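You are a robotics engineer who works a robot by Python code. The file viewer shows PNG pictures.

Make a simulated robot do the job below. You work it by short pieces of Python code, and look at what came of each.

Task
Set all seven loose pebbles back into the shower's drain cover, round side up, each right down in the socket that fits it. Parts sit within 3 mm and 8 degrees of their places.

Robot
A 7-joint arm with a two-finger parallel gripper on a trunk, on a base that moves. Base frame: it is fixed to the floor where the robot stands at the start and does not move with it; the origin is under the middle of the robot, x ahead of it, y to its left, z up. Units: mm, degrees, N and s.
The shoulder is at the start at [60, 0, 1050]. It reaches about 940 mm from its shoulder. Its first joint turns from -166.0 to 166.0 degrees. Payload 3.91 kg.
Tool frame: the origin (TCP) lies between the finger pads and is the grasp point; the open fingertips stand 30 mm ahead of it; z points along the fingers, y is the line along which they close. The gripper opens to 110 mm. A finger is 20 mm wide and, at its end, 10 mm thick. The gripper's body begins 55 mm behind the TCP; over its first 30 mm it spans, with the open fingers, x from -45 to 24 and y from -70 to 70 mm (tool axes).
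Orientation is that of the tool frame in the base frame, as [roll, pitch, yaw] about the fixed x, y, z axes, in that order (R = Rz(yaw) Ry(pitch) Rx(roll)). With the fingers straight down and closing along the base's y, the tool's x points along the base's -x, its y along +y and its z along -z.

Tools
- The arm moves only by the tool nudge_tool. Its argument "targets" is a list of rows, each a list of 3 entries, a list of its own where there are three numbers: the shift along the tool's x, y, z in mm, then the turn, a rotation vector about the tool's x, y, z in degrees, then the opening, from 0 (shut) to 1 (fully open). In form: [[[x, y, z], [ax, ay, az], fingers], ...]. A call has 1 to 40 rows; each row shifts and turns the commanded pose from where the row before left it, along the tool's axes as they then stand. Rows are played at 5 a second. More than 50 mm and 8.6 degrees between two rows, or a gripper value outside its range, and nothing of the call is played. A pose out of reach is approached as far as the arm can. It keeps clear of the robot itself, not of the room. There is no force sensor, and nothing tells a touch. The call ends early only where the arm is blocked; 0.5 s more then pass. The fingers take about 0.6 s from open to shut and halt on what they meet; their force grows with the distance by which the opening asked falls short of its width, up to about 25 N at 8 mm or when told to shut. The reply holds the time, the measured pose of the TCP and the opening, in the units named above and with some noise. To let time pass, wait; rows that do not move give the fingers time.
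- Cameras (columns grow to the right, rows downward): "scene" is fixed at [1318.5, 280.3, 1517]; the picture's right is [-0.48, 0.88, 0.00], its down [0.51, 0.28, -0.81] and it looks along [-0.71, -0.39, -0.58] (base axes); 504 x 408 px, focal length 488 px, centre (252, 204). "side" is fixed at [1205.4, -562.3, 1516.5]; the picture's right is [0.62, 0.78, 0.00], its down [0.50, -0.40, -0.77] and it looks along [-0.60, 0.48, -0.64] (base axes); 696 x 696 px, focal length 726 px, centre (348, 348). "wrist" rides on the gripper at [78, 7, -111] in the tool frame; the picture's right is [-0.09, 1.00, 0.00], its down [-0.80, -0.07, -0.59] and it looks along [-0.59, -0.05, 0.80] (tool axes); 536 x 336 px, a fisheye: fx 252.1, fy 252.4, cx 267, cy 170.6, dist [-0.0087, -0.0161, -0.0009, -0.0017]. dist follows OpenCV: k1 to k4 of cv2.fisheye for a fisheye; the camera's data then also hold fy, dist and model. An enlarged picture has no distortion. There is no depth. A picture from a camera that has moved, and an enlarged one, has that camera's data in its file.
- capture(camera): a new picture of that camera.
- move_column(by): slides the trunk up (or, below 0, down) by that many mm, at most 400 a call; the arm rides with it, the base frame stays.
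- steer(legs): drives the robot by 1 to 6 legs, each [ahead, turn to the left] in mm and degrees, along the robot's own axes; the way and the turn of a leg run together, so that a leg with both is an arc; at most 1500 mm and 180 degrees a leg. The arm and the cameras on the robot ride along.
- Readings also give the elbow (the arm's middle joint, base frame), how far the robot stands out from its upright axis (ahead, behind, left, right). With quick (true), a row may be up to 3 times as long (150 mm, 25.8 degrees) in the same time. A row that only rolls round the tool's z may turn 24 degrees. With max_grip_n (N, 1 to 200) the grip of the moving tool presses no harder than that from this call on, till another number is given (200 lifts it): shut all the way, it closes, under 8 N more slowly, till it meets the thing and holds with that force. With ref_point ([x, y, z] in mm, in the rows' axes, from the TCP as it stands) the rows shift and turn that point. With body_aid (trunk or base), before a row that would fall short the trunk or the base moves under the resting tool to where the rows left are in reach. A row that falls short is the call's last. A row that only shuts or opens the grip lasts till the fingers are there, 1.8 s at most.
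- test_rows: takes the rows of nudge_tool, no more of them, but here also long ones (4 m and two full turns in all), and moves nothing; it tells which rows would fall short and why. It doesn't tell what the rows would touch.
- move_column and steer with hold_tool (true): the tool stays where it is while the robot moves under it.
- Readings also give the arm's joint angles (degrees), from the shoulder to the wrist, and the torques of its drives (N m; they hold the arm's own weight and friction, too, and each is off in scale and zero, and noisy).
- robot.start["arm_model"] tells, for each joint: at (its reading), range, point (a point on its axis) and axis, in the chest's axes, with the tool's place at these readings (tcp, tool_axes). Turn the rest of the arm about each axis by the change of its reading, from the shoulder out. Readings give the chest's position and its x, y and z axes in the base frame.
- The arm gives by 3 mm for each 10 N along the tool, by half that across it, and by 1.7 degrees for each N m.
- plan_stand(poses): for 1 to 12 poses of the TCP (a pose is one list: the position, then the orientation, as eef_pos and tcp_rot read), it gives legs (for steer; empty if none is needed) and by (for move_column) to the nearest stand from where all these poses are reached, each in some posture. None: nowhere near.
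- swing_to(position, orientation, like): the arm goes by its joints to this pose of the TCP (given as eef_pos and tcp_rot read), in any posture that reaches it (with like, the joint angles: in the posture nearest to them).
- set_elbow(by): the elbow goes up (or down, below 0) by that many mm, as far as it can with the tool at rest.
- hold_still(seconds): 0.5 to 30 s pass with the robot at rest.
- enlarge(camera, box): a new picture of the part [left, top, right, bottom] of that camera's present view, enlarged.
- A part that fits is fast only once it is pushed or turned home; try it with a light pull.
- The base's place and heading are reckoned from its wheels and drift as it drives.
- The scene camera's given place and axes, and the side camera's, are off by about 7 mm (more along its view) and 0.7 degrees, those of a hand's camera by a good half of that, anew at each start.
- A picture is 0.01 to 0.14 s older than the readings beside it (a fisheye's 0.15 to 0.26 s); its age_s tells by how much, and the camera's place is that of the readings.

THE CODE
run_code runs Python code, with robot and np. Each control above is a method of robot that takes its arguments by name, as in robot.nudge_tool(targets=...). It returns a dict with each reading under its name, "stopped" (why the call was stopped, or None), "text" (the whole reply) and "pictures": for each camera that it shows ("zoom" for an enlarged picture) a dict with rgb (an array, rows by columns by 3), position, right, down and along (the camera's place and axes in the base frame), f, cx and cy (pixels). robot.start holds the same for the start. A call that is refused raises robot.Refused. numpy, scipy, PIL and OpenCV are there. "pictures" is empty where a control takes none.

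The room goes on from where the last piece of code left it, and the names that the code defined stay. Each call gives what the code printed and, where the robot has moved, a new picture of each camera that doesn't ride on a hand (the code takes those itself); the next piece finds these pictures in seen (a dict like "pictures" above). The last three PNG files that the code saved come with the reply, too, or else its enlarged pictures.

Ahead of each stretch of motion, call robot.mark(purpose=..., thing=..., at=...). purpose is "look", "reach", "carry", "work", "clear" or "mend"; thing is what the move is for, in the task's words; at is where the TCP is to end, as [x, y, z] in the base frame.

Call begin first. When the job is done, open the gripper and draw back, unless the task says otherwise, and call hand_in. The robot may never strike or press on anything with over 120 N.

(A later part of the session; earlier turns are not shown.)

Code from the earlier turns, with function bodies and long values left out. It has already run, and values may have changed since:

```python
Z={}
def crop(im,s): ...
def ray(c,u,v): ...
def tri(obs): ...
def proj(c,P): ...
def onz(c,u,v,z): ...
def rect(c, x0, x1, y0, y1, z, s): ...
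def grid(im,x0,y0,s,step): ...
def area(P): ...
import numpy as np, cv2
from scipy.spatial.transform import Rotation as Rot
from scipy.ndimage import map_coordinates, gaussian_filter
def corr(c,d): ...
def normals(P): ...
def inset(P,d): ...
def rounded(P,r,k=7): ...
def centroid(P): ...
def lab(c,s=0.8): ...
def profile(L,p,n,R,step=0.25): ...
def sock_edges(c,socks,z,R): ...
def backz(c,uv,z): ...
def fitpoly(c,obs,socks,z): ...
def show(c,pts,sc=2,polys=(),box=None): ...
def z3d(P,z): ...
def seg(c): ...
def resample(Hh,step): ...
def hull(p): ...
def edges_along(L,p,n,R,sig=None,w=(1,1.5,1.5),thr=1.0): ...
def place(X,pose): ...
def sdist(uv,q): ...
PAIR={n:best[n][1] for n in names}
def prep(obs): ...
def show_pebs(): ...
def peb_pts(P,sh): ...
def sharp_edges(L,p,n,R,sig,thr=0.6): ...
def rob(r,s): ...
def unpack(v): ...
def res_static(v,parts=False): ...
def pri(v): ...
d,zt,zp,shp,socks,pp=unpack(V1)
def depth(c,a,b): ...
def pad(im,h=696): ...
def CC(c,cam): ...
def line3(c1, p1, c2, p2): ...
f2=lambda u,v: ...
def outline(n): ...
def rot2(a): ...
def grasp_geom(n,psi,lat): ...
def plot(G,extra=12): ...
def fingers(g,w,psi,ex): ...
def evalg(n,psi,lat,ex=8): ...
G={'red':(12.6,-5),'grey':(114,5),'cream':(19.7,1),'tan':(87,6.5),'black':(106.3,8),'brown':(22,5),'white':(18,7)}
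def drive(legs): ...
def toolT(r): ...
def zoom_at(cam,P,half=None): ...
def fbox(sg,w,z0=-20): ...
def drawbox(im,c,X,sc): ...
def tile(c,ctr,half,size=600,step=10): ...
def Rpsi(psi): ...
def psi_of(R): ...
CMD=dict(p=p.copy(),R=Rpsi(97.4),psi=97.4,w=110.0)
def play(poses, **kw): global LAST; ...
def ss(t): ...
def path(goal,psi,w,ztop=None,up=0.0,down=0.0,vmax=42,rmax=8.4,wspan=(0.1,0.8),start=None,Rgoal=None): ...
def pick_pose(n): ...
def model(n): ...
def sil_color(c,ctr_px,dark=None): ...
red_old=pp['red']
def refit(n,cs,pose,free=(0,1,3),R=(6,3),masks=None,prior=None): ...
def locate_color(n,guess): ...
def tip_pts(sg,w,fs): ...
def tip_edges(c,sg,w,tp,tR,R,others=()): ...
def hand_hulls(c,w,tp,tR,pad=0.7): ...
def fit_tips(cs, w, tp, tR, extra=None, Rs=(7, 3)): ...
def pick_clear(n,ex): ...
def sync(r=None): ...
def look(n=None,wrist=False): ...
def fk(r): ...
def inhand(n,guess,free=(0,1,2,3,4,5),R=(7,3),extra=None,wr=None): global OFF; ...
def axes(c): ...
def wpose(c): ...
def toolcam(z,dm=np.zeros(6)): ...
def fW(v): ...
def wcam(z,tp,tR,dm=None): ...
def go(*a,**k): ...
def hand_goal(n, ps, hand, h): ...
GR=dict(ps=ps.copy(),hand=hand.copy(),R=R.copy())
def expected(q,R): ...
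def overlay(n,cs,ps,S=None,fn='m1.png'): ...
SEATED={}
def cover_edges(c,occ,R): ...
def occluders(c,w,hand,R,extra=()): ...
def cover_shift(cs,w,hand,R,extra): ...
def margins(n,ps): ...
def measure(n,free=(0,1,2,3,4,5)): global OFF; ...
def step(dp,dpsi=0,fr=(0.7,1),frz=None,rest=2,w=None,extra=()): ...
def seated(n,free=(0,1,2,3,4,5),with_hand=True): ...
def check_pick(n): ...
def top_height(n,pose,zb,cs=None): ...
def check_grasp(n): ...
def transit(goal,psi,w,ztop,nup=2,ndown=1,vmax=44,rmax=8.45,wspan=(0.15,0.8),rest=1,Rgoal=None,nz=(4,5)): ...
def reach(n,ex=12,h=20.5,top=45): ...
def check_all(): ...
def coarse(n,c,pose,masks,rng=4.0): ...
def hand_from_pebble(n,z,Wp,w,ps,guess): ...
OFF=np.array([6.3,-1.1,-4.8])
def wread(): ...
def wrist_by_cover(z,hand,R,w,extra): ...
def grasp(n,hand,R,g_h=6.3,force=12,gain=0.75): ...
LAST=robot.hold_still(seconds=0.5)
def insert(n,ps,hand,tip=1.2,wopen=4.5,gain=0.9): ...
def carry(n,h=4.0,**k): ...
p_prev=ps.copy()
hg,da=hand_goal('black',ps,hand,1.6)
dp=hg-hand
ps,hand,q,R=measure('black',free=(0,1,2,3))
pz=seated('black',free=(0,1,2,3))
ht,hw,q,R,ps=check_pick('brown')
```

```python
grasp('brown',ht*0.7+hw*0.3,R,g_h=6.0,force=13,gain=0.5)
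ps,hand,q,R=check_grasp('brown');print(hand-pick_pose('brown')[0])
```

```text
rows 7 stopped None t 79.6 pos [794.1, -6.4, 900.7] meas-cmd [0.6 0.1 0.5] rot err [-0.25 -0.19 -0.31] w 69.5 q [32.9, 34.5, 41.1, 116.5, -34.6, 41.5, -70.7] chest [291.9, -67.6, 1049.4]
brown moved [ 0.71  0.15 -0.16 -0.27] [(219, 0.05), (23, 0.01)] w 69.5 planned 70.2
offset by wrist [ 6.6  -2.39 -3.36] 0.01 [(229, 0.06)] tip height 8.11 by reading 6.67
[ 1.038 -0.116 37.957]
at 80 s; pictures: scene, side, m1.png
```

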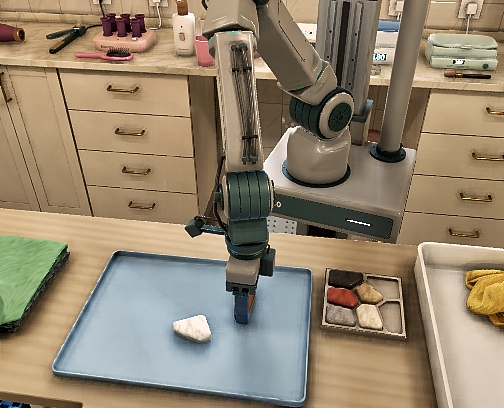

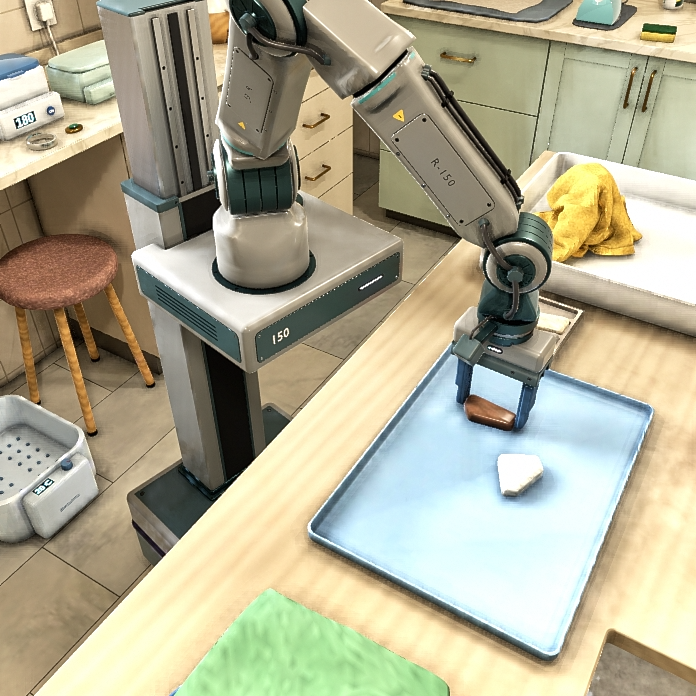

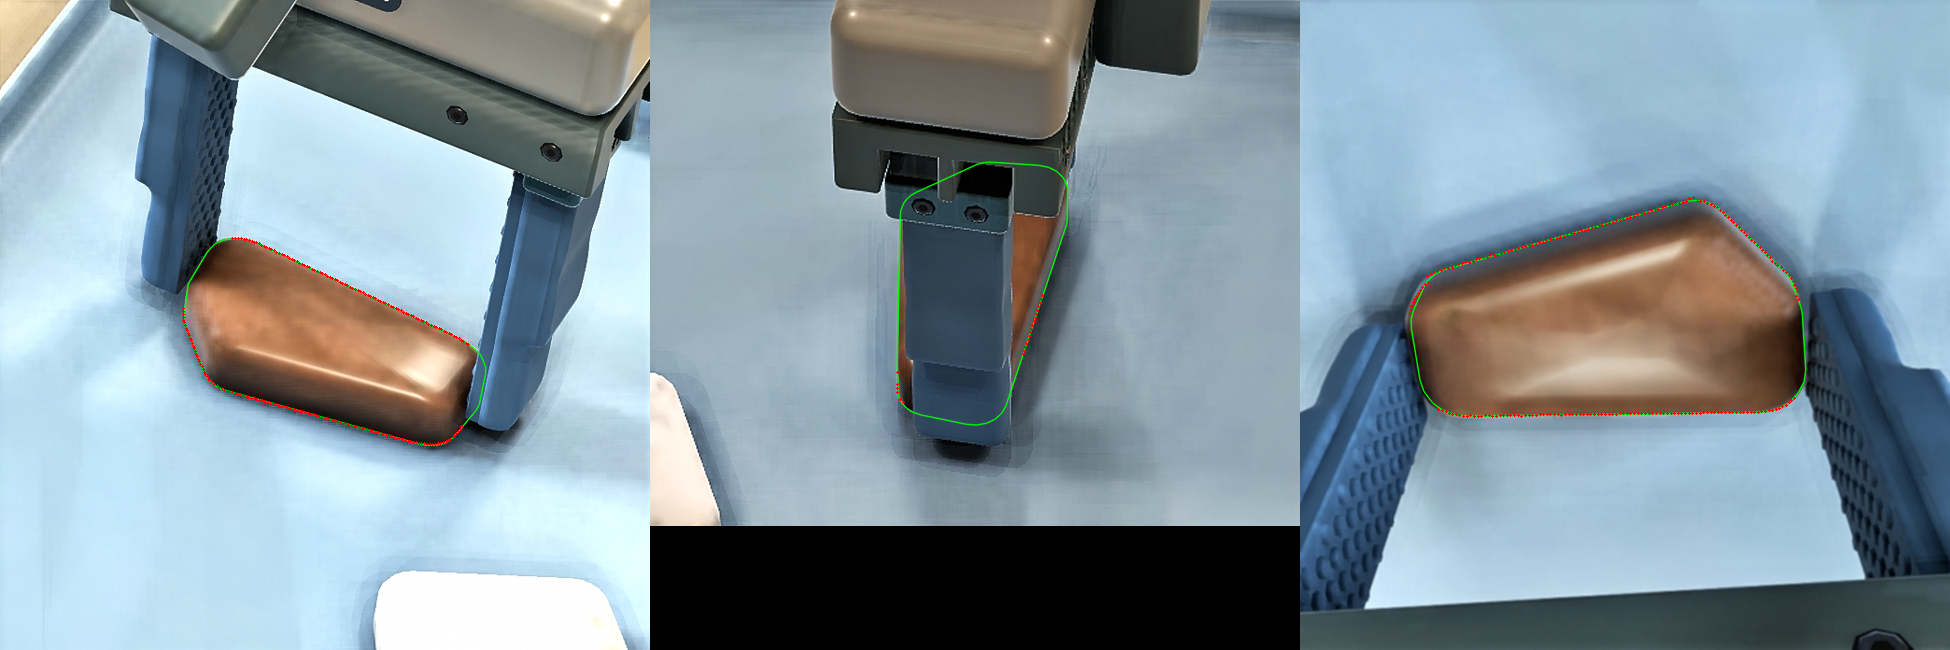

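```python
cs=[CC(zoom_at(cam,np.array(pp['brown'][:3])+[0,0,12]),cam) for cam in('side','scene')]
f_=fit_tips(cs,69.5,q+OFF,R,extra=[hull(proj(c,place(model('brown'),ps))) for c in cs],Rs=(3,2));print(f_[0]-q,f_[1],f_[3],'tip height',f_[0][2]-30-zp)
assert 4.5<f_[0][2]-30-zp<7.6
GR['hand']=f_[0].copy()
carry('brown',h=4.0)
ps,hand,q,R=measure('brown')
```

```text
[ 5.967 -1.378 -5.263] -0.07699513383030611 0.09 tip height 6.051856388654528
[707.076 230.851 908.903] 4.006096182644512 202.41364679119775
rows 19 stopped None t 83.5 pos [701.0, 231.4, 912.8] meas-cmd [ 0.2 -0.6 -0.9] rot err [-0.04  0.09  0.09] w 69.5 q [1.8, 35.0, 43.8, 114.3, -34.4, 44.5, -42.8] chest [291.8, -68.1, 1050.7]
cmd err [-0.08 -0.   -0.75] [-0.11  0.02  0.14] | hand by cover [ 0.6   0.7  -0.59 -0.09] 125 0.03 | cover shift [array([0.13, 0.14]), array([0.15, 0.11])]
expected [0.51 0.79 2.64] 0.45 | fitted [0.57 0.83 3.24] [0.55 0.69 0.59] [(196, 0.04), (82, 0.07), (227, 0.06)] 
margins [1.22 0.19 0.12 1.77 1.84] tips above cover 8.86 w 69.5
at 84 s; pictures: scene, side, m1.png, w.png
```

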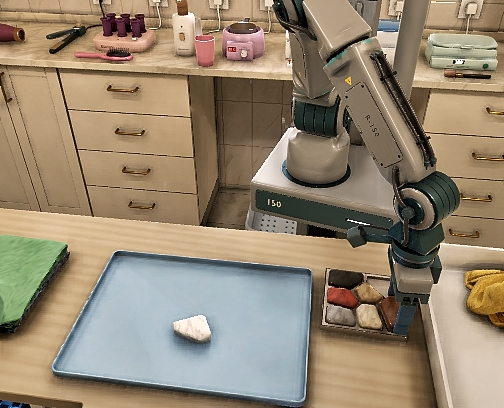

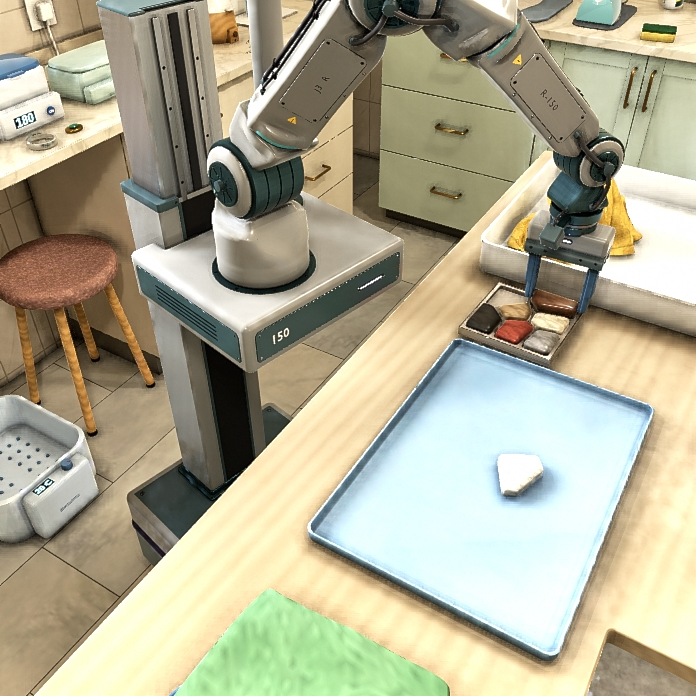

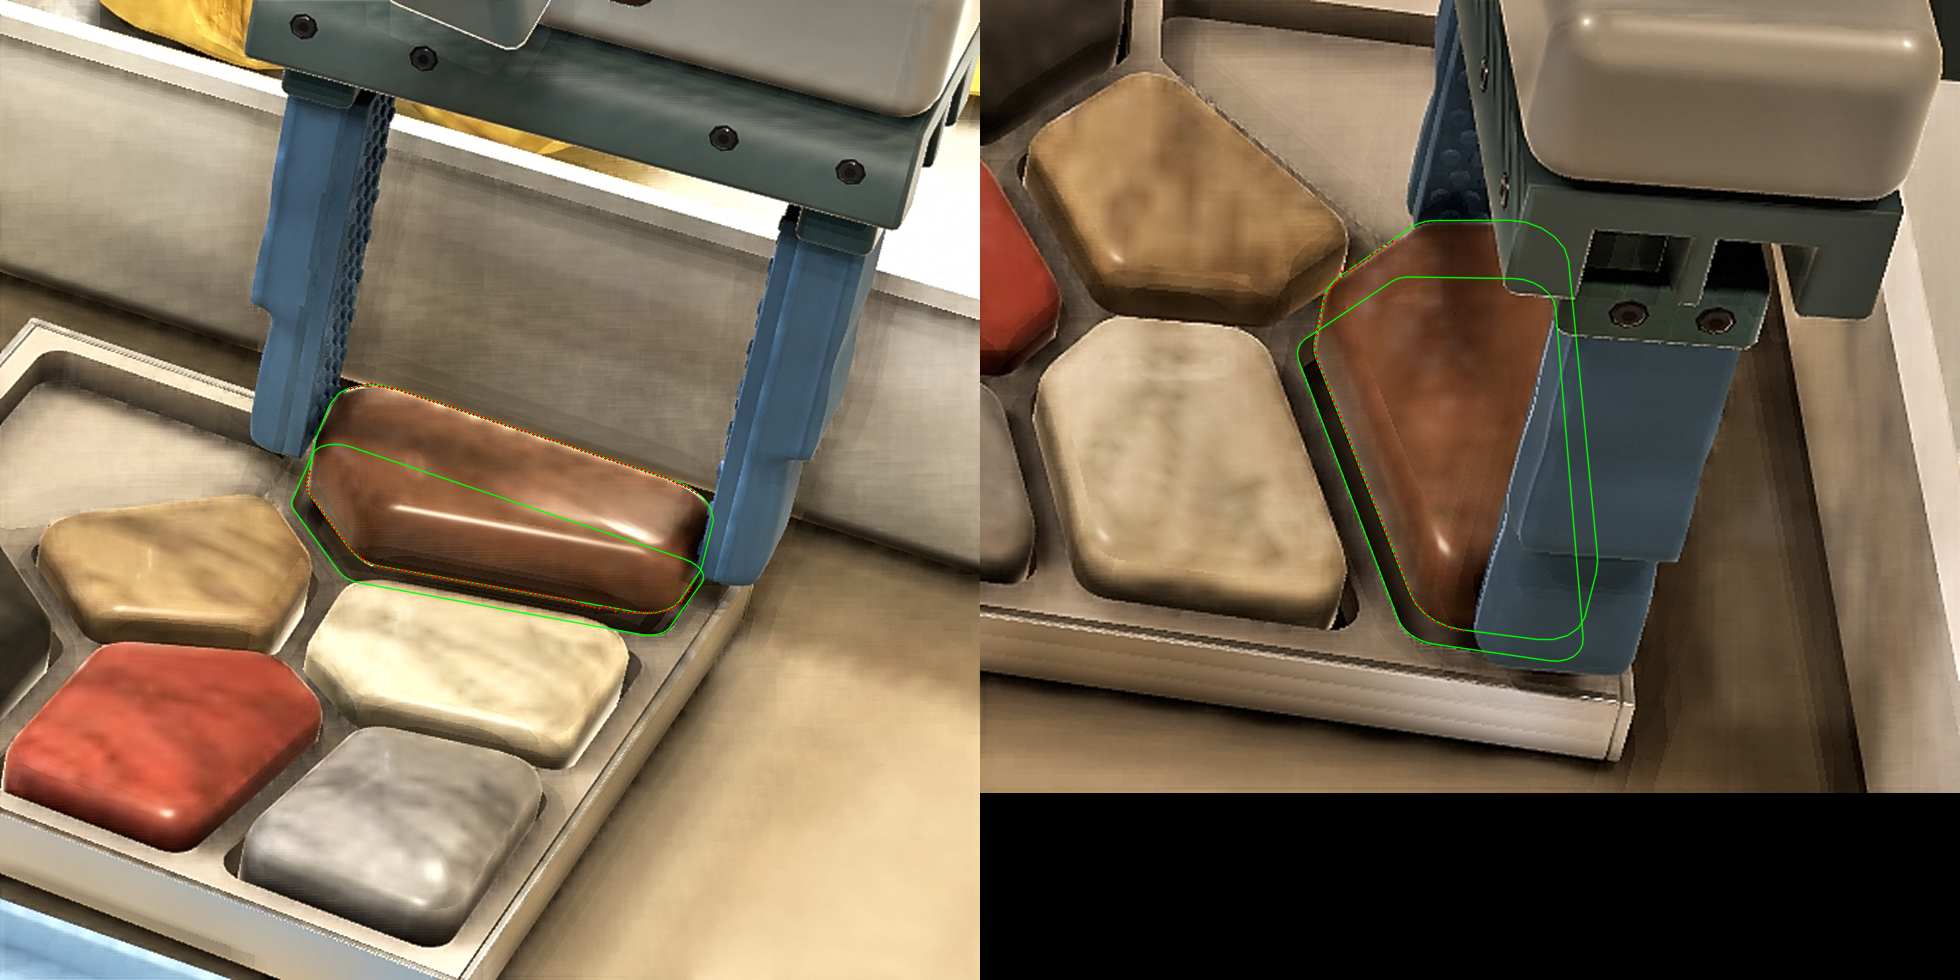

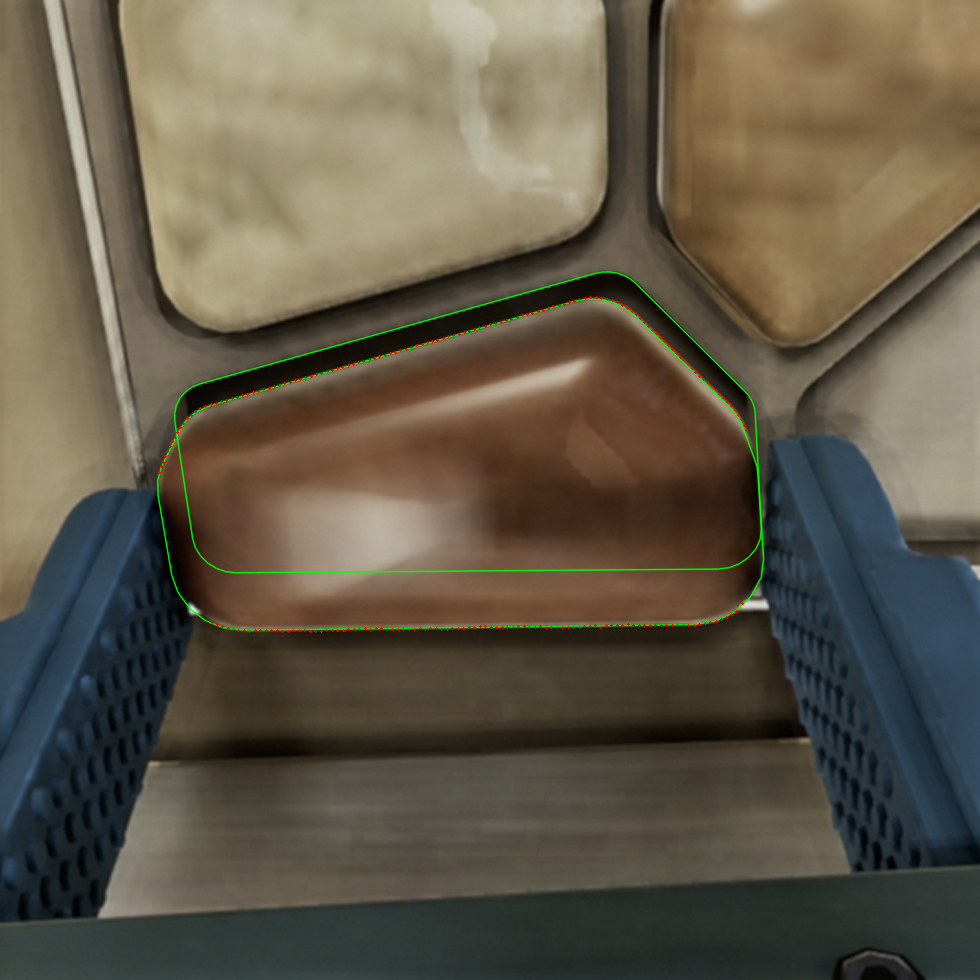

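```python
insert('brown',ps,hand,tip=1.2,wopen=4,gain=0.45)
pz=seated('brown',free=(0,1,2,3))
```

```text
insert by [-0.231 -0.37  -7.664] -0.55
rows 9 stopped None t 85.9 pos [700.9, 230.5, 905.6] meas-cmd [ 0.4 -1.1 -0.4] rot err [-0.07  0.19  0.04] w 73.4 q [1.3, 35.6, 43.0, 114.5, -35.0, 43.7, -41.9] chest [291.8, -68.1, 1050.7]
hand by cover [-2.14 -0.46  2.05  0.22] 56 0.07 tips above cover 4.61
brown off its place by [-2.1   0.67 -0.26  0.01  0.    0.  ] [(111, 0.06), (29, 0.2), (114, 0.07)]
at 86 s; pictures: scene, side, m1.png, w.png
```

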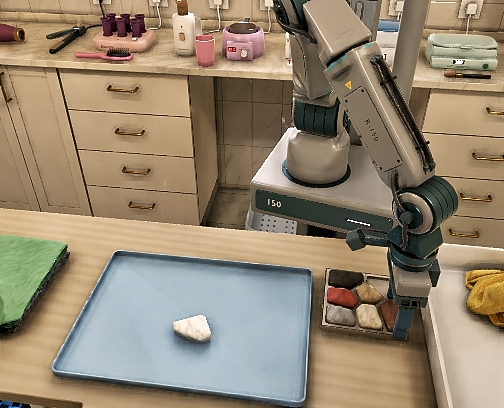

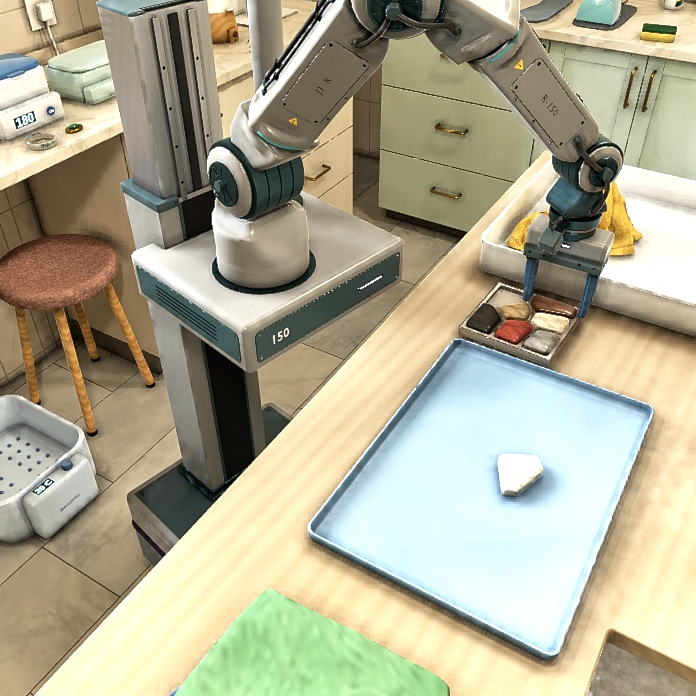

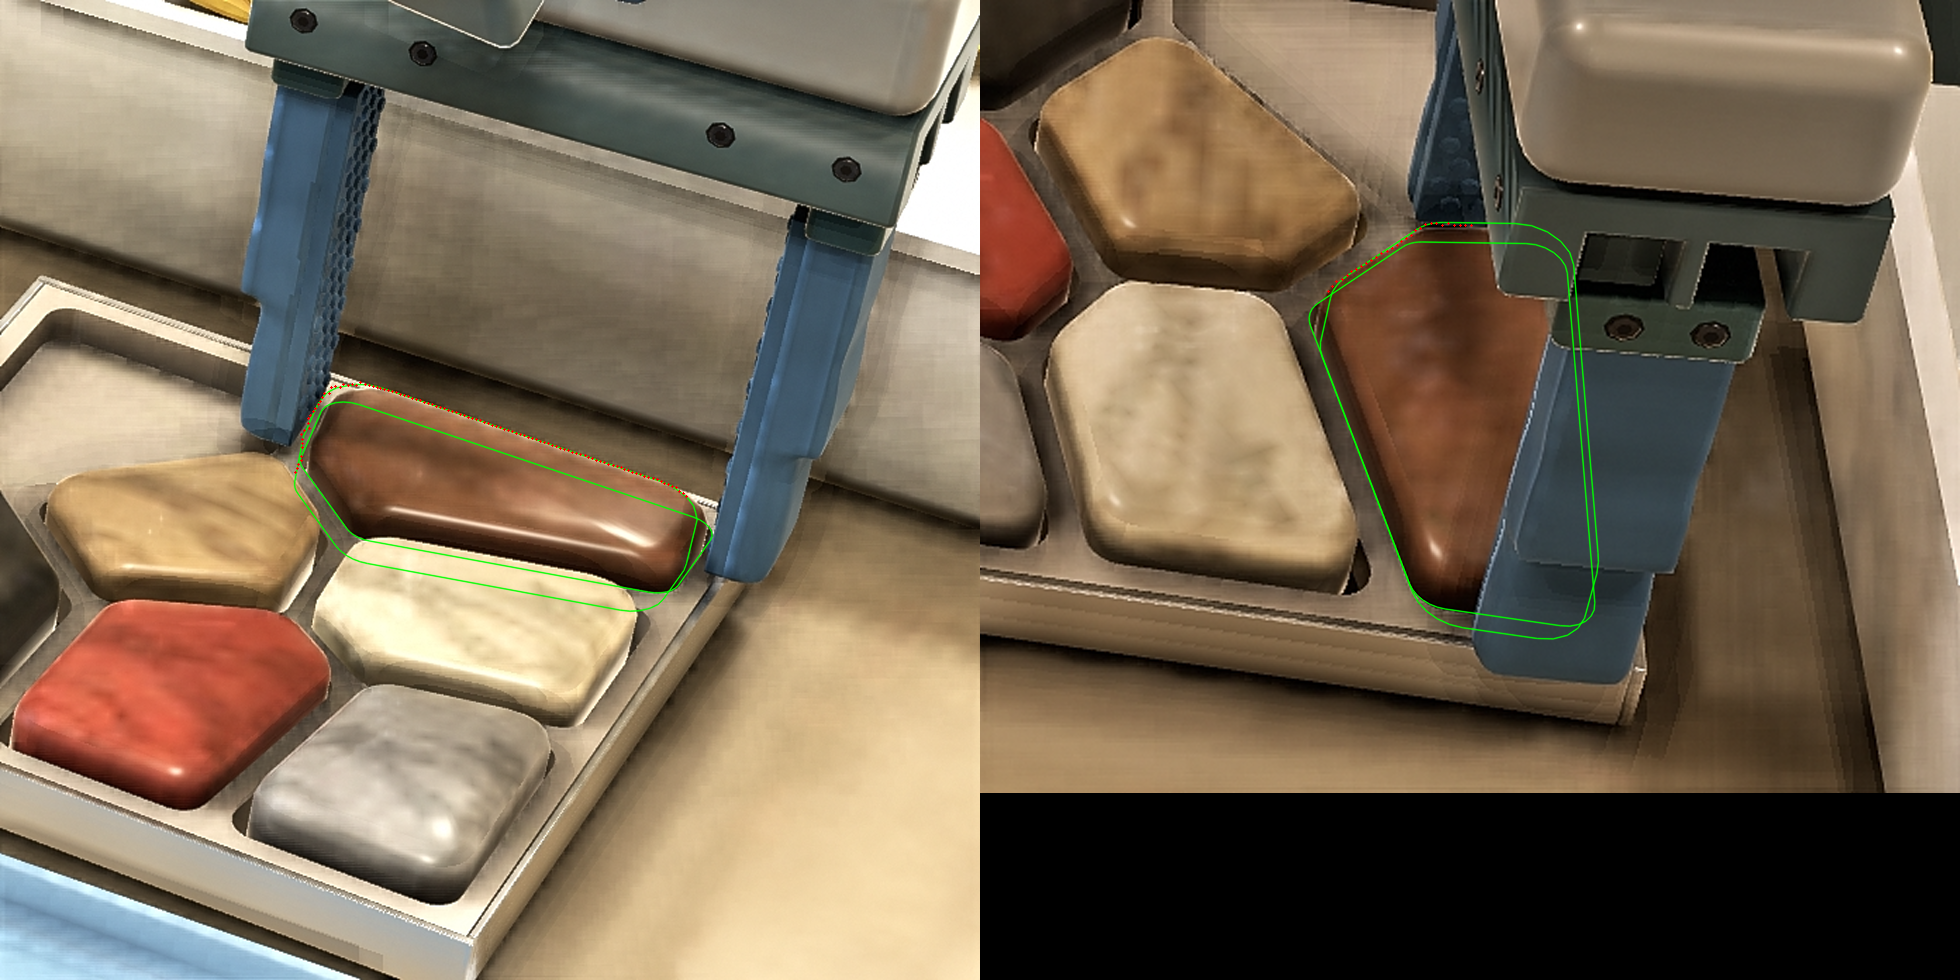

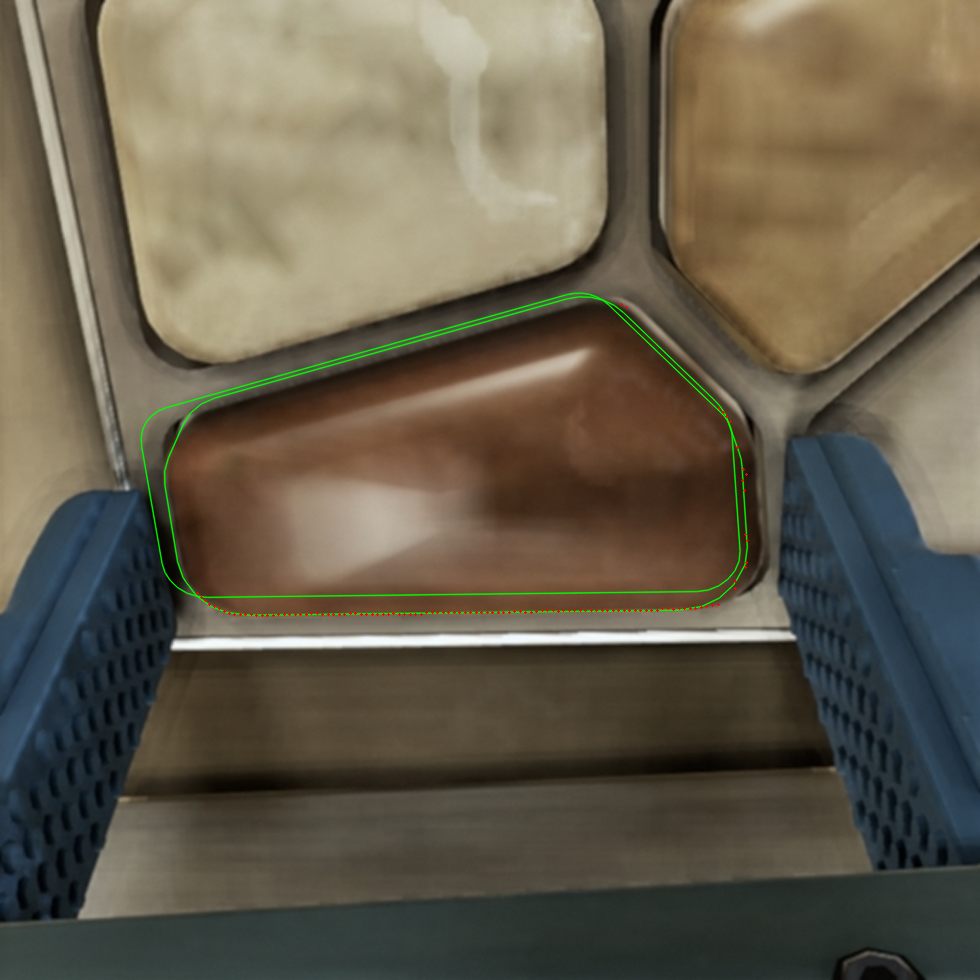

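```python
SEATED['brown']=np.r_[centroid(socks['S7']),zt-6.5,0]
prof=[]
for n in ('grey','tan','cream','brown','red'):
    pose=red_old if n=='red' else pp[n];cs=[CC(Z[n,cam],cam) for cam in('side','scene')]
    O=resample(outline(n),6)[0]
    hs=np.arange(10,18,0.2);x,y=pose[:2];st=[]
    for h in hs:
        ims=[]
        for c in cs:
            g=rect(c,x-45,x+44.9,y-45,y+44.9,zp+h,4).astype(float)[...,1:].mean(-1);g=gaussian_filter(g,1.2)-gaussian_filter(g,4);ims.append(g)
        a,b=ims;st.append(gaussian_filter(a*b,8)/np.sqrt(gaussian_filter(a*a,8)*gaussian_filter(b*b,8)+1e-6))
    st=np.array(st)
    for s in (0,0.2,0.4,0.5,0.6,0.7,0.8):
        Q=(O*s)@rot2(pose[3]).T;ij=((Q+45)*4).astype(int);cc_=st[:,ij[:,0],ij[:,1]];ok=cc_.max(0)>0.7
        if ok.sum()>2:prof.append((n,s,round(float(np.median(hs[cc_.argmax(0)][ok])),1),int(ok.sum())))
for n in ('grey','tan','cream','brown','red'):print([p_ for p_ in prof if p_[0]==n])
def scale_of(n,pts):
    P=inset(socks[PAIR[n]]-centroid(socks[PAIR[n]]),1.0);N=normals(P);dd=np.sum(P*N,1)
    return (((pts-SEATED[n][:2])@N.T)/dd).max(1)
for psi_,lat in ((18,7),(18,10),(18,12),(23,7),(23,10),(27.5,10),(27.5,13)):
    g,w,_,_=grasp_geom('white',psi_,lat);F=(np.array([[0,-10],[11.4,-10],[11.4,10],[0,10]])+[(w+4)/2,0])@rot2(psi_).T+g+centroid(socks['S2'])
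    Fp=resample(hull(F),0.5)[0];print(psi_,lat,evalg('white',psi_,lat),{o:scale_of(o,Fp).min().round(2) for o in('brown','tan')})
```

```text
[('grey', 0, 15.2, 26), ('grey', 0.2, 15.4, 26), ('grey', 0.4, 15.2, 15), ('grey', 0.5, 15.0, 11), ('grey', 0.6, 14.8, 10), ('grey', 0.7, 14.6, 4)]
[('tan', 0, 15.4, 24), ('tan', 0.2, 15.2, 24), ('tan', 0.4, 15.0, 17), ('tan', 0.5, 15.0, 10), ('tan', 0.6, 14.8, 4), ('tan', 0.7, 12.0, 3), ('tan', 0.8, 12.0, 4)]
[('cream', 0, 15.4, 26), ('cream', 0.2, 15.4, 20), ('cream', 0.4, 15.2, 12), ('cream', 0.5, 15.0, 11), ('cream', 0.6, 15.0, 9), ('cream', 0.7, 14.6, 5), ('cream', 0.8, 13.0, 7)]
[('brown', 0, 15.2, 31), ('brown', 0.2, 15.3, 20), ('brown', 0.4, 15.2, 9), ('brown', 0.5, 15.2, 9), ('brown', 0.6, 15.2, 6), ('brown', 0.7, 11.4, 5), ('brown', 0.8, 11.4, 9)]
[('red', 0, 15.6, 27), ('red', 0.2, 15.6, 26), ('red', 0.4, 15.3, 18), ('red', 0.5, 15.0, 8), ('red', 0.6, 14.6, 5), ('red', 0.8, 14.4, 6)]
18 7 {'w': 50.4, 'ct': (-2.8, 4.4), 'fa': 8, 'off': 0.2, 'rim': 153.3, 'nb': {'tan': 3.2, 'brown': -7.0}} {'brown': np.float64(0.74), 'tan': np.float64(1.03)}
18 10 {'w': 50.4, 'ct': (0.2, 4.4), 'fa': 5, 'off': 2.0, 'rim': 150.7, 'nb': {'brown': -7.0}} {'brown': np.float64(0.73), 'tan': np.float64(1.14)}
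18 12 {'w': 50.4, 'ct': (2.2, 4.4), 'fa': 3, 'off': 3.1, 'rim': 148.9, 'nb': {'brown': -7.0}} {'brown': np.float64(0.73), 'tan': np.float64(1.21)}
23 7 {'w': 51.1, 'ct': (-2.9, 2.1), 'fa': 11, 'off': 0.8, 'rim': 150.7, 'nb': {'brown': -6.0}} {'brown': np.float64(0.77), 'tan': np.float64(1.13)}
23 10 {'w': 50.8, 'ct': (0.1, 2.1), 'fa': 7, 'off': 0.9, 'rim': 148.1, 'nb': {'brown': -6.0}} {'brown': np.float64(0.77), 'tan': np.float64(1.25)}
27.5 10 {'w': 51.1, 'ct': (0.0, 0.6), 'fa': 10, 'off': 0.2, 'rim': 146.1, 'nb': {'brown': -5.3}} {'brown': np.float64(0.8), 'tan': np.float64(1.34)}
27.5 13 {'w': 50.6, 'ct': (3.2, 3.1), 'fa': 9, 'off': 3.1, 'rim': 143.7, 'nb': {'brown': -5.3}} {'brown': np.float64(0.8), 'tan': np.float64(1.46)}
at 86 s; pictures: none, as the robot has not moved
```

```python
G['white']=(18,9)
reach('white',ex=12)
ht,hw,q,R,ps=check_pick('white')
cs=check_all()
```

```text
to [880.357 -48.358 914.597] 227.83164155799727 62.430352546516964
rows 18 stopped None t 89.7 pos [878.9, -49.4, 915.4] meas-cmd [-1.5 -1.   0.8] rot err [ 0.06  0.22 -0.33] w 63.4 q [39.1, 45.3, 47.9, 98.6, -40.0, 54.9, -105.6] chest [291.8, -68.2, 1050.7]
white moved [ 0.09 -0.03  0.   -0.05] [(294, 0.05), (104, 0.07)]
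cmd err [-0.65 -0.12  1.42] [ 0.12  0.26 -0.43] offset by tips [ 6.47 -1.71 -4.95] -0.35 0.05
offset by wrist [ 6.35 -1.38 -5.25] -0.13 [(271, 0.06)]
tips - grasp point [-0.62 -0.66 21.78] dpsi -0.42
red top above socket floor (0.26, 15.875)
grey top above socket floor (0.28, 19.875)
cream top above socket floor (0.18, 21.0)
tan top above socket floor (0.13, 16.625)
black top above socket floor (0.6, 16.25)
brown top above socket floor (0.25, 19.25)
at 90 s; pictures: scene, side, m1.png, c1.png
```

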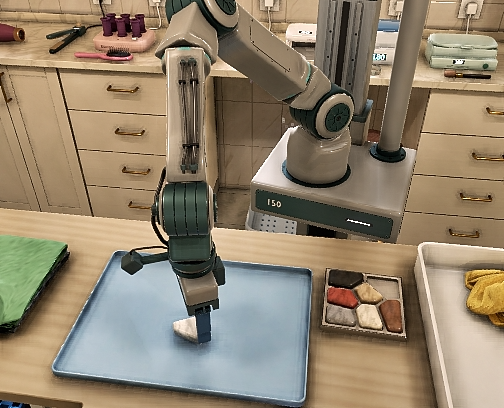

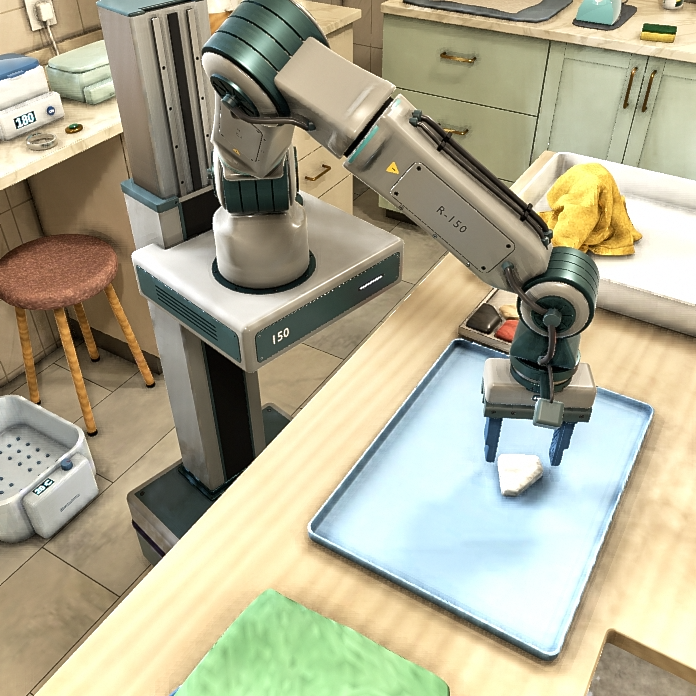

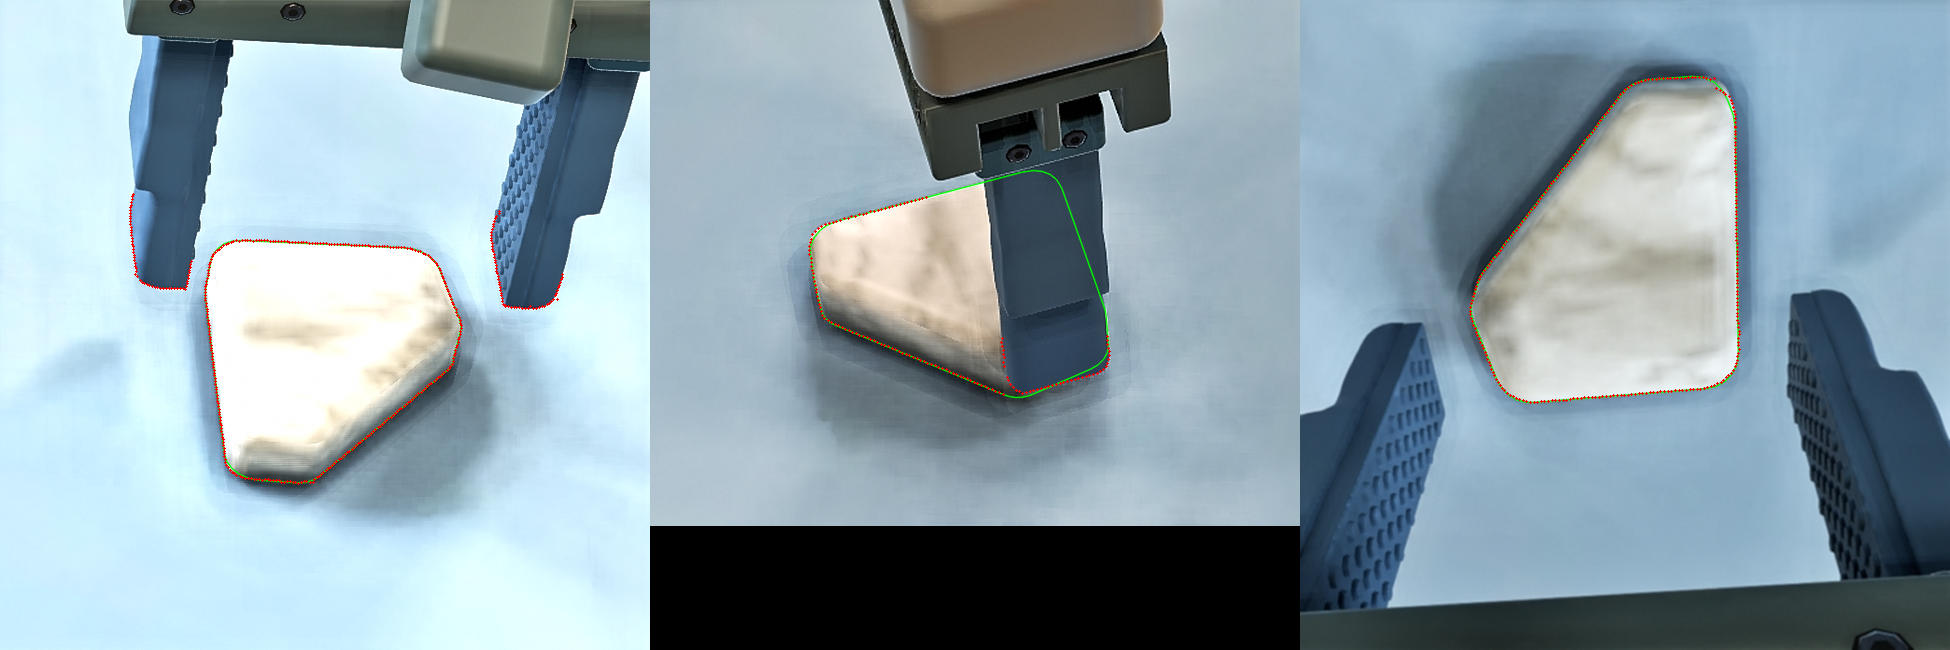

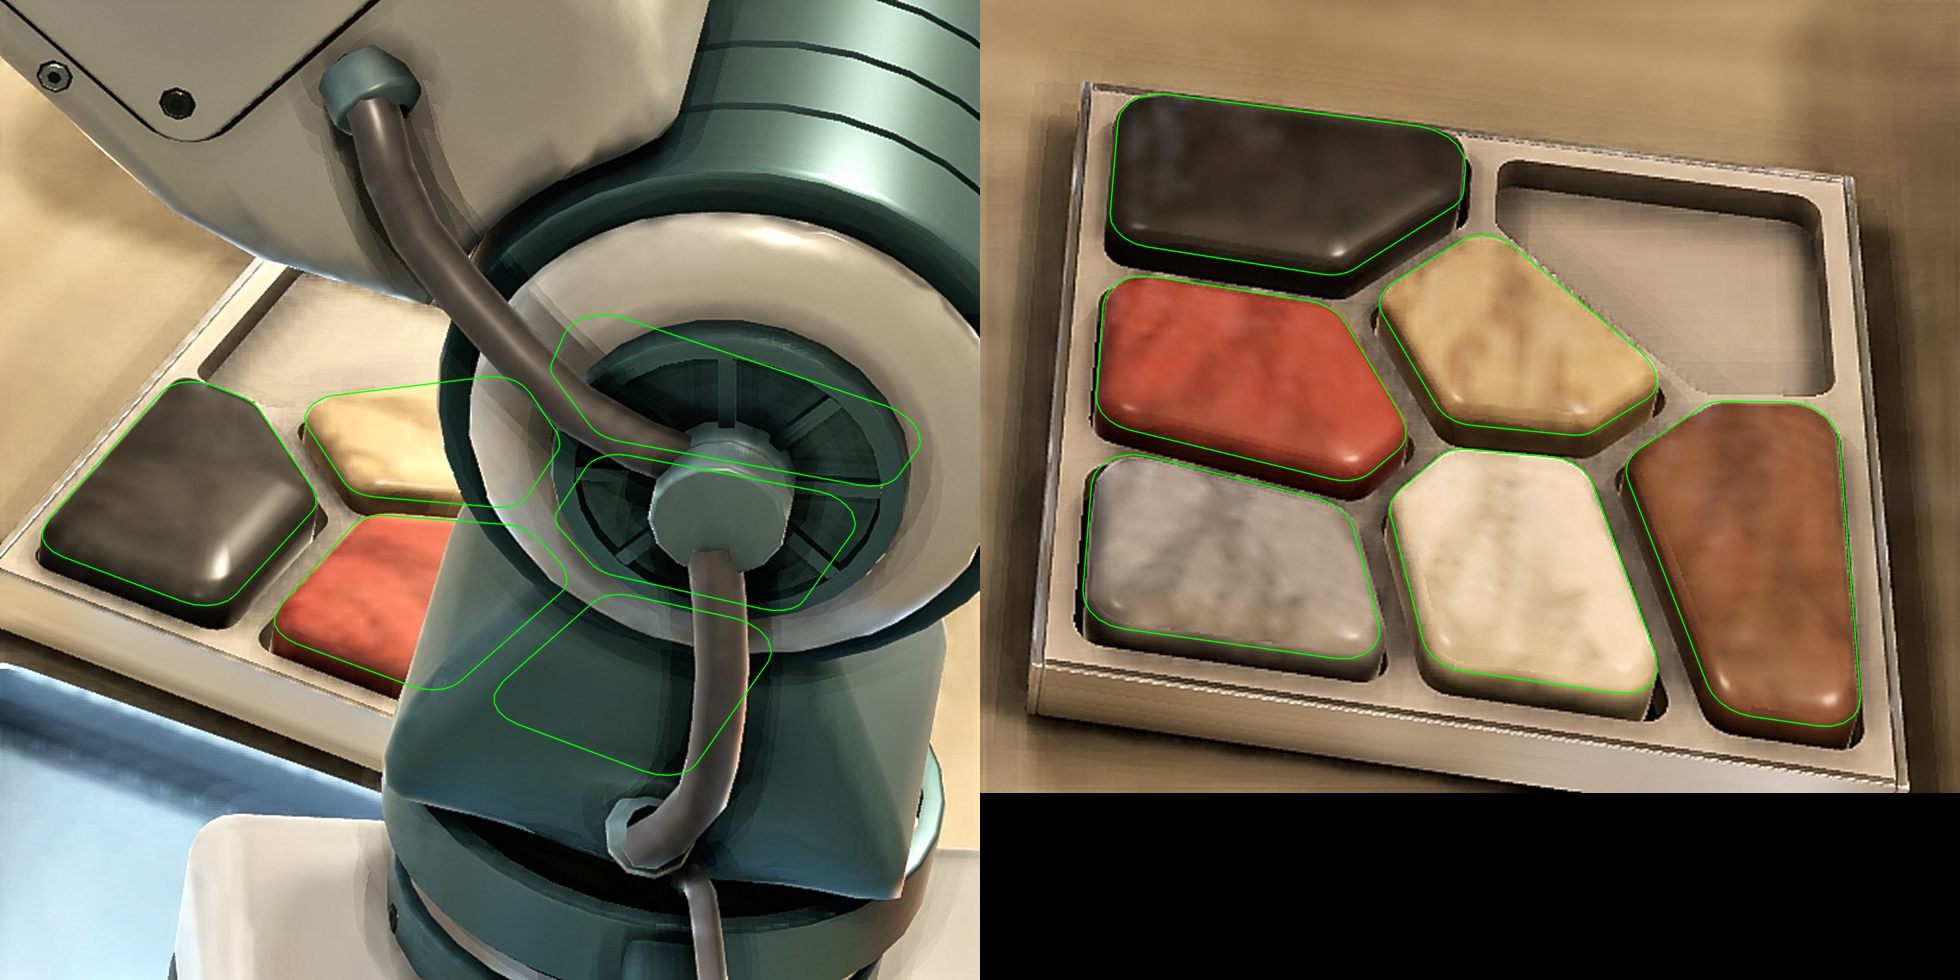

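```python
grasp('white',ht*0.7+hw*0.3,R,g_h=6.9,force=12,gain=0.5)
ps,hand,q,R=check_grasp('white');print(hand-pick_pose('white')[0])
cs=[CC(zoom_at(cam,np.array(pp['white'][:3])+[0,0,12]),cam) for cam in('side','scene')]
f_=fit_tips(cs,LAST['width'],hand,R,extra=[hull(proj(c,place(model('white'),ps))) for c in cs],Rs=(3,2));print(f_[0]-q,f_[1],f_[3],'tip height',f_[0][2]-30-zp)
```

```text
rows 7 stopped None t 92.0 pos [880.2, -48.7, 899.7] meas-cmd [-0.5 -0.6 -0.1] rot err [ 0.06  0.22 -0.16] w 50.0 q [38.4, 46.7, 46.7, 98.9, -41.3, 53.4, -105.3] chest [291.8, -68.2, 1050.7]
white moved [-0.1  -0.46  0.14  0.03] [(210, 0.05), (99, 0.07)] w 50.0 planned 50.4
offset by wrist [ 6.56 -1.76 -4.99] -0.06 [(225, 0.05)] tip height 5.55 by reading 5.73
[ 0.311 -0.588 35.684]
[ 6.535 -1.912 -5.166] -0.009631138794462785 0.08 tip height 5.503578141823823
at 92 s; pictures: scene, side, m1.png
```

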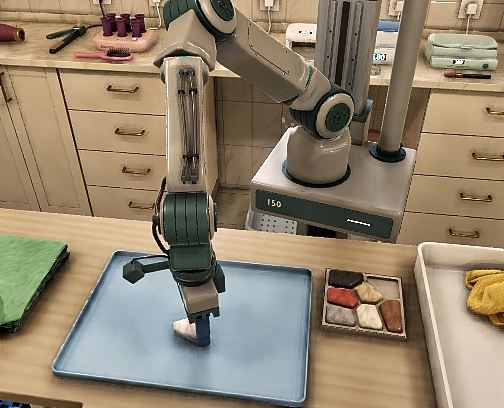

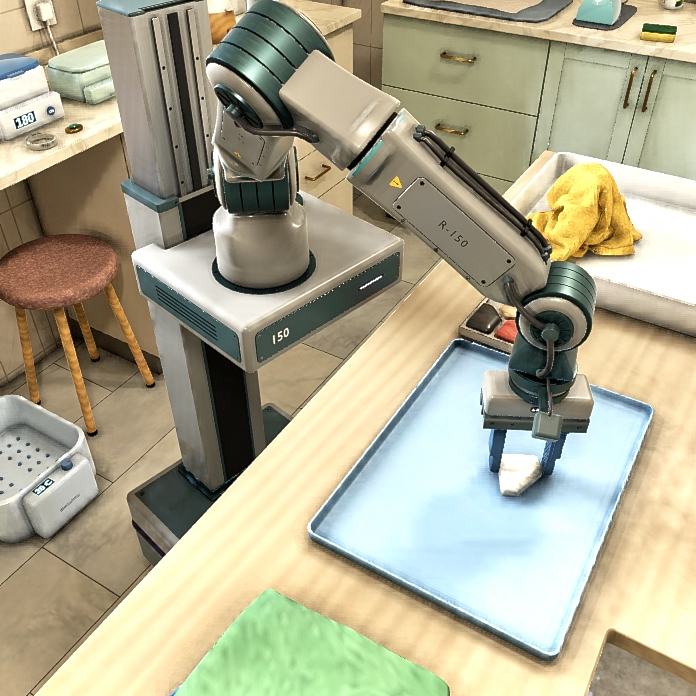

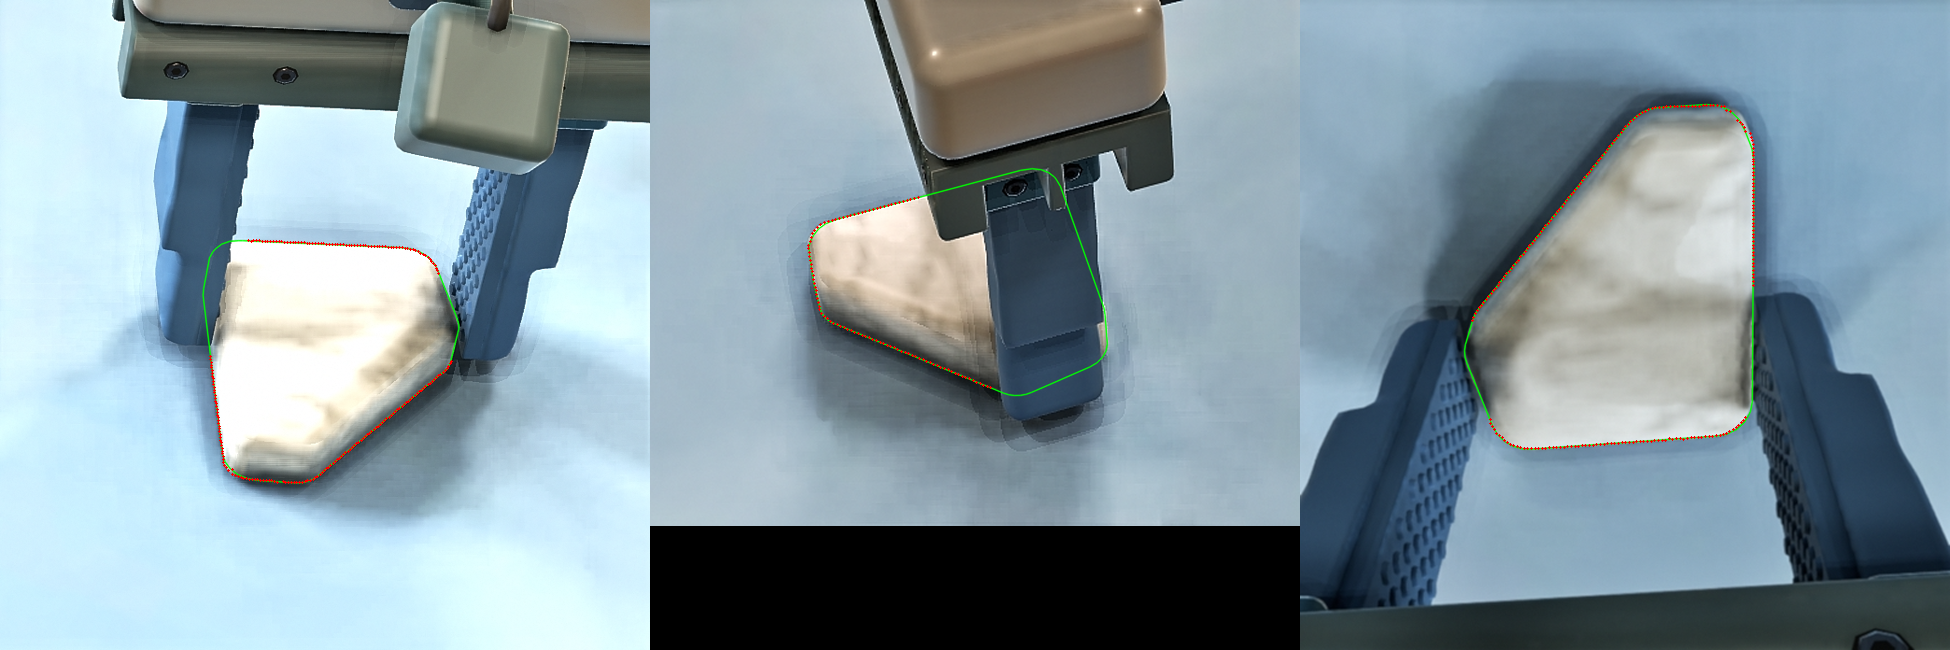

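```python
ua=np.radians(18);U=np.array([np.cos(ua),np.sin(ua),0]);TL=6.0*np.array([np.sin(ua),-np.cos(ua),0]);Rt=Rot.from_rotvec(np.radians(TL)).as_matrix()
ps,hand=GR['ps'],GR['hand'];CMD['p']=hand-OFF
da=-ps[3];dR=Rt@Rot.from_rotvec([0,0,np.radians(da)]).as_matrix()
cW=np.r_[centroid(socks['S2']),zt]
hg=cW+[-0.5,-0.6,5.5]+dR@(hand-ps[:3]);psi=CMD['psi']+da
P=transit(hg-OFF+[0,0,5],psi,0,CMD['p'][2]+44,nup=2,ndown=1,rest=0,vmax=42,nz=(4,4),Rgoal=Rt@Rpsi(psi))
q_,R_2,w_=P[-1];P+=[(q_-[0,0,z],R_2,w_) for z in (2.5,4.2,5,5,5,5)]
print(play(P,test=True)['text'])
robot.mark(purpose='carry',thing='white pebble',at=(hg-OFF-[0,0,6.5]).round().tolist())
play(P)
def expected(q,R):
    dR=R@GR['R'].T;pos=q+OFF+dR@(GR['ps'][:3]-GR['hand']);Rf=dR@Rot.from_rotvec([0,0,np.radians(GR['ps'][3])]).as_matrix()
    z=Rf[:,2];ax=np.cross([0,0,1],z);t=ax/np.linalg.norm(ax)*np.arccos(z[2]);Ry=Rot.from_rotvec(t).as_matrix().T@Rf
    return np.r_[pos,np.degrees(np.arctan2(Ry[1,0],Ry[0,0])),np.degrees(t[:2])]
def measure_last(n='white'):
    q,R,Wp=wread();w=LAST['width'];ex=expected(q,R);hand=q+OFF
    cs=[CC(zoom_at(cam,ex[:3]+[0,0,8]),cam) for cam in('side','scene')]
    def mk(c):return hand_hulls(c,w,hand,R,0.8)+[hull(proj(c,place(model(o)[model(o)[:,2]>5],p_))) for o,p_ in SEATED.items() if np.linalg.norm(c['position'][:2]-p_[:2])<np.linalg.norm(c['position'][:2]-ex[:2])]
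    ps,S,e=refit(n,cs,ex,free=(0,1,2,3),R=(7,4,2),masks=[mk(c) for c in cs])
    hand=hand+ps[:3]-ex[:3]
    zh=robot.enlarge(camera='wrist',box=[185,45,350,205])['pictures']['zoom']
    v,cw,npt,e2=wrist_by_cover(zh,hand,R,w,[(n,ps)])
    ps3,S3,e3=refit(n,cs+[cw],ps,free=(0,1,2,3,4,5),R=(4,2),masks=[mk(c) for c in cs+[cw]])
    ft=fit_tips(cs,w,hand,R,extra=[hull(proj(c,place(model(n),ps))) for c in cs],Rs=(3,2))
    print('expected',(ex-np.r_[cW,0,0,0]).round(2),'\nfixed cams',(ps-np.r_[cW,0,0,0]).round(2),e,'\nhand by cover',v.round(2),npt,e2,'by tips',(ft[0]-hand).round(2),'\nall',(ps3-np.r_[cW,0,0,0]).round(2),e3)
    print('margins',margins(n,ps),margins(n,ps3))
    O=place(z3d(outline(n),0),ps);print('base edge heights',(O[:,2].min()-zt).round(2),(O[:,2].max()-zt).round(2))
    for sg in(1,-1):print('finger',sg,[round((hand+R@[0,sg*(w/2+y),30])[2]-zt,2) for y in(0,11.4)])
    overlay(n,cs+[cw],ps3,S3);return ps,ps3,hand,q,R
ps,ps3,hand,q,R=measure_last()
```

```text
every row is in reach
rows 22 stopped None t 96.5 pos [636.4, 205.1, 913.6] meas-cmd [-0.3  1.1 -1.2] rot err [-0.02 -0.11 -0.09] w 50.0 q [-0.3, 23.9, 42.3, 130.6, -38.1, 31.4, -28.8] chest [291.5, -68.6, 1050.9]
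expected [-0.76  0.21  5.25  0.13  1.75 -5.99] 
fixed cams [ 0.05  1.01  4.8  -0.45  1.75 -5.99] [(154, 0.13), (96, 0.08)] 
hand by cover [-0.65 -0.15  0.24 -0.04] 77 0.04 by tips [-0.29  0.14 -0.07] 
all [-0.5   1.01  4.51 -0.3   2.55 -5.58] [(151, 0.06), (92, 0.07), (220, 0.13)]
margins [ 1.44  0.6  -0.06  1.23  2.02] [ 1.95  1.14 -0.19  0.79  2.15]
base edge heights 2.44 7.95
finger 1 [np.float64(8.05), np.float64(6.84)]
finger -1 [np.float64(13.38), np.float64(14.6)]
at 97 s; pictures: scene, side, m1.png, w.png
```

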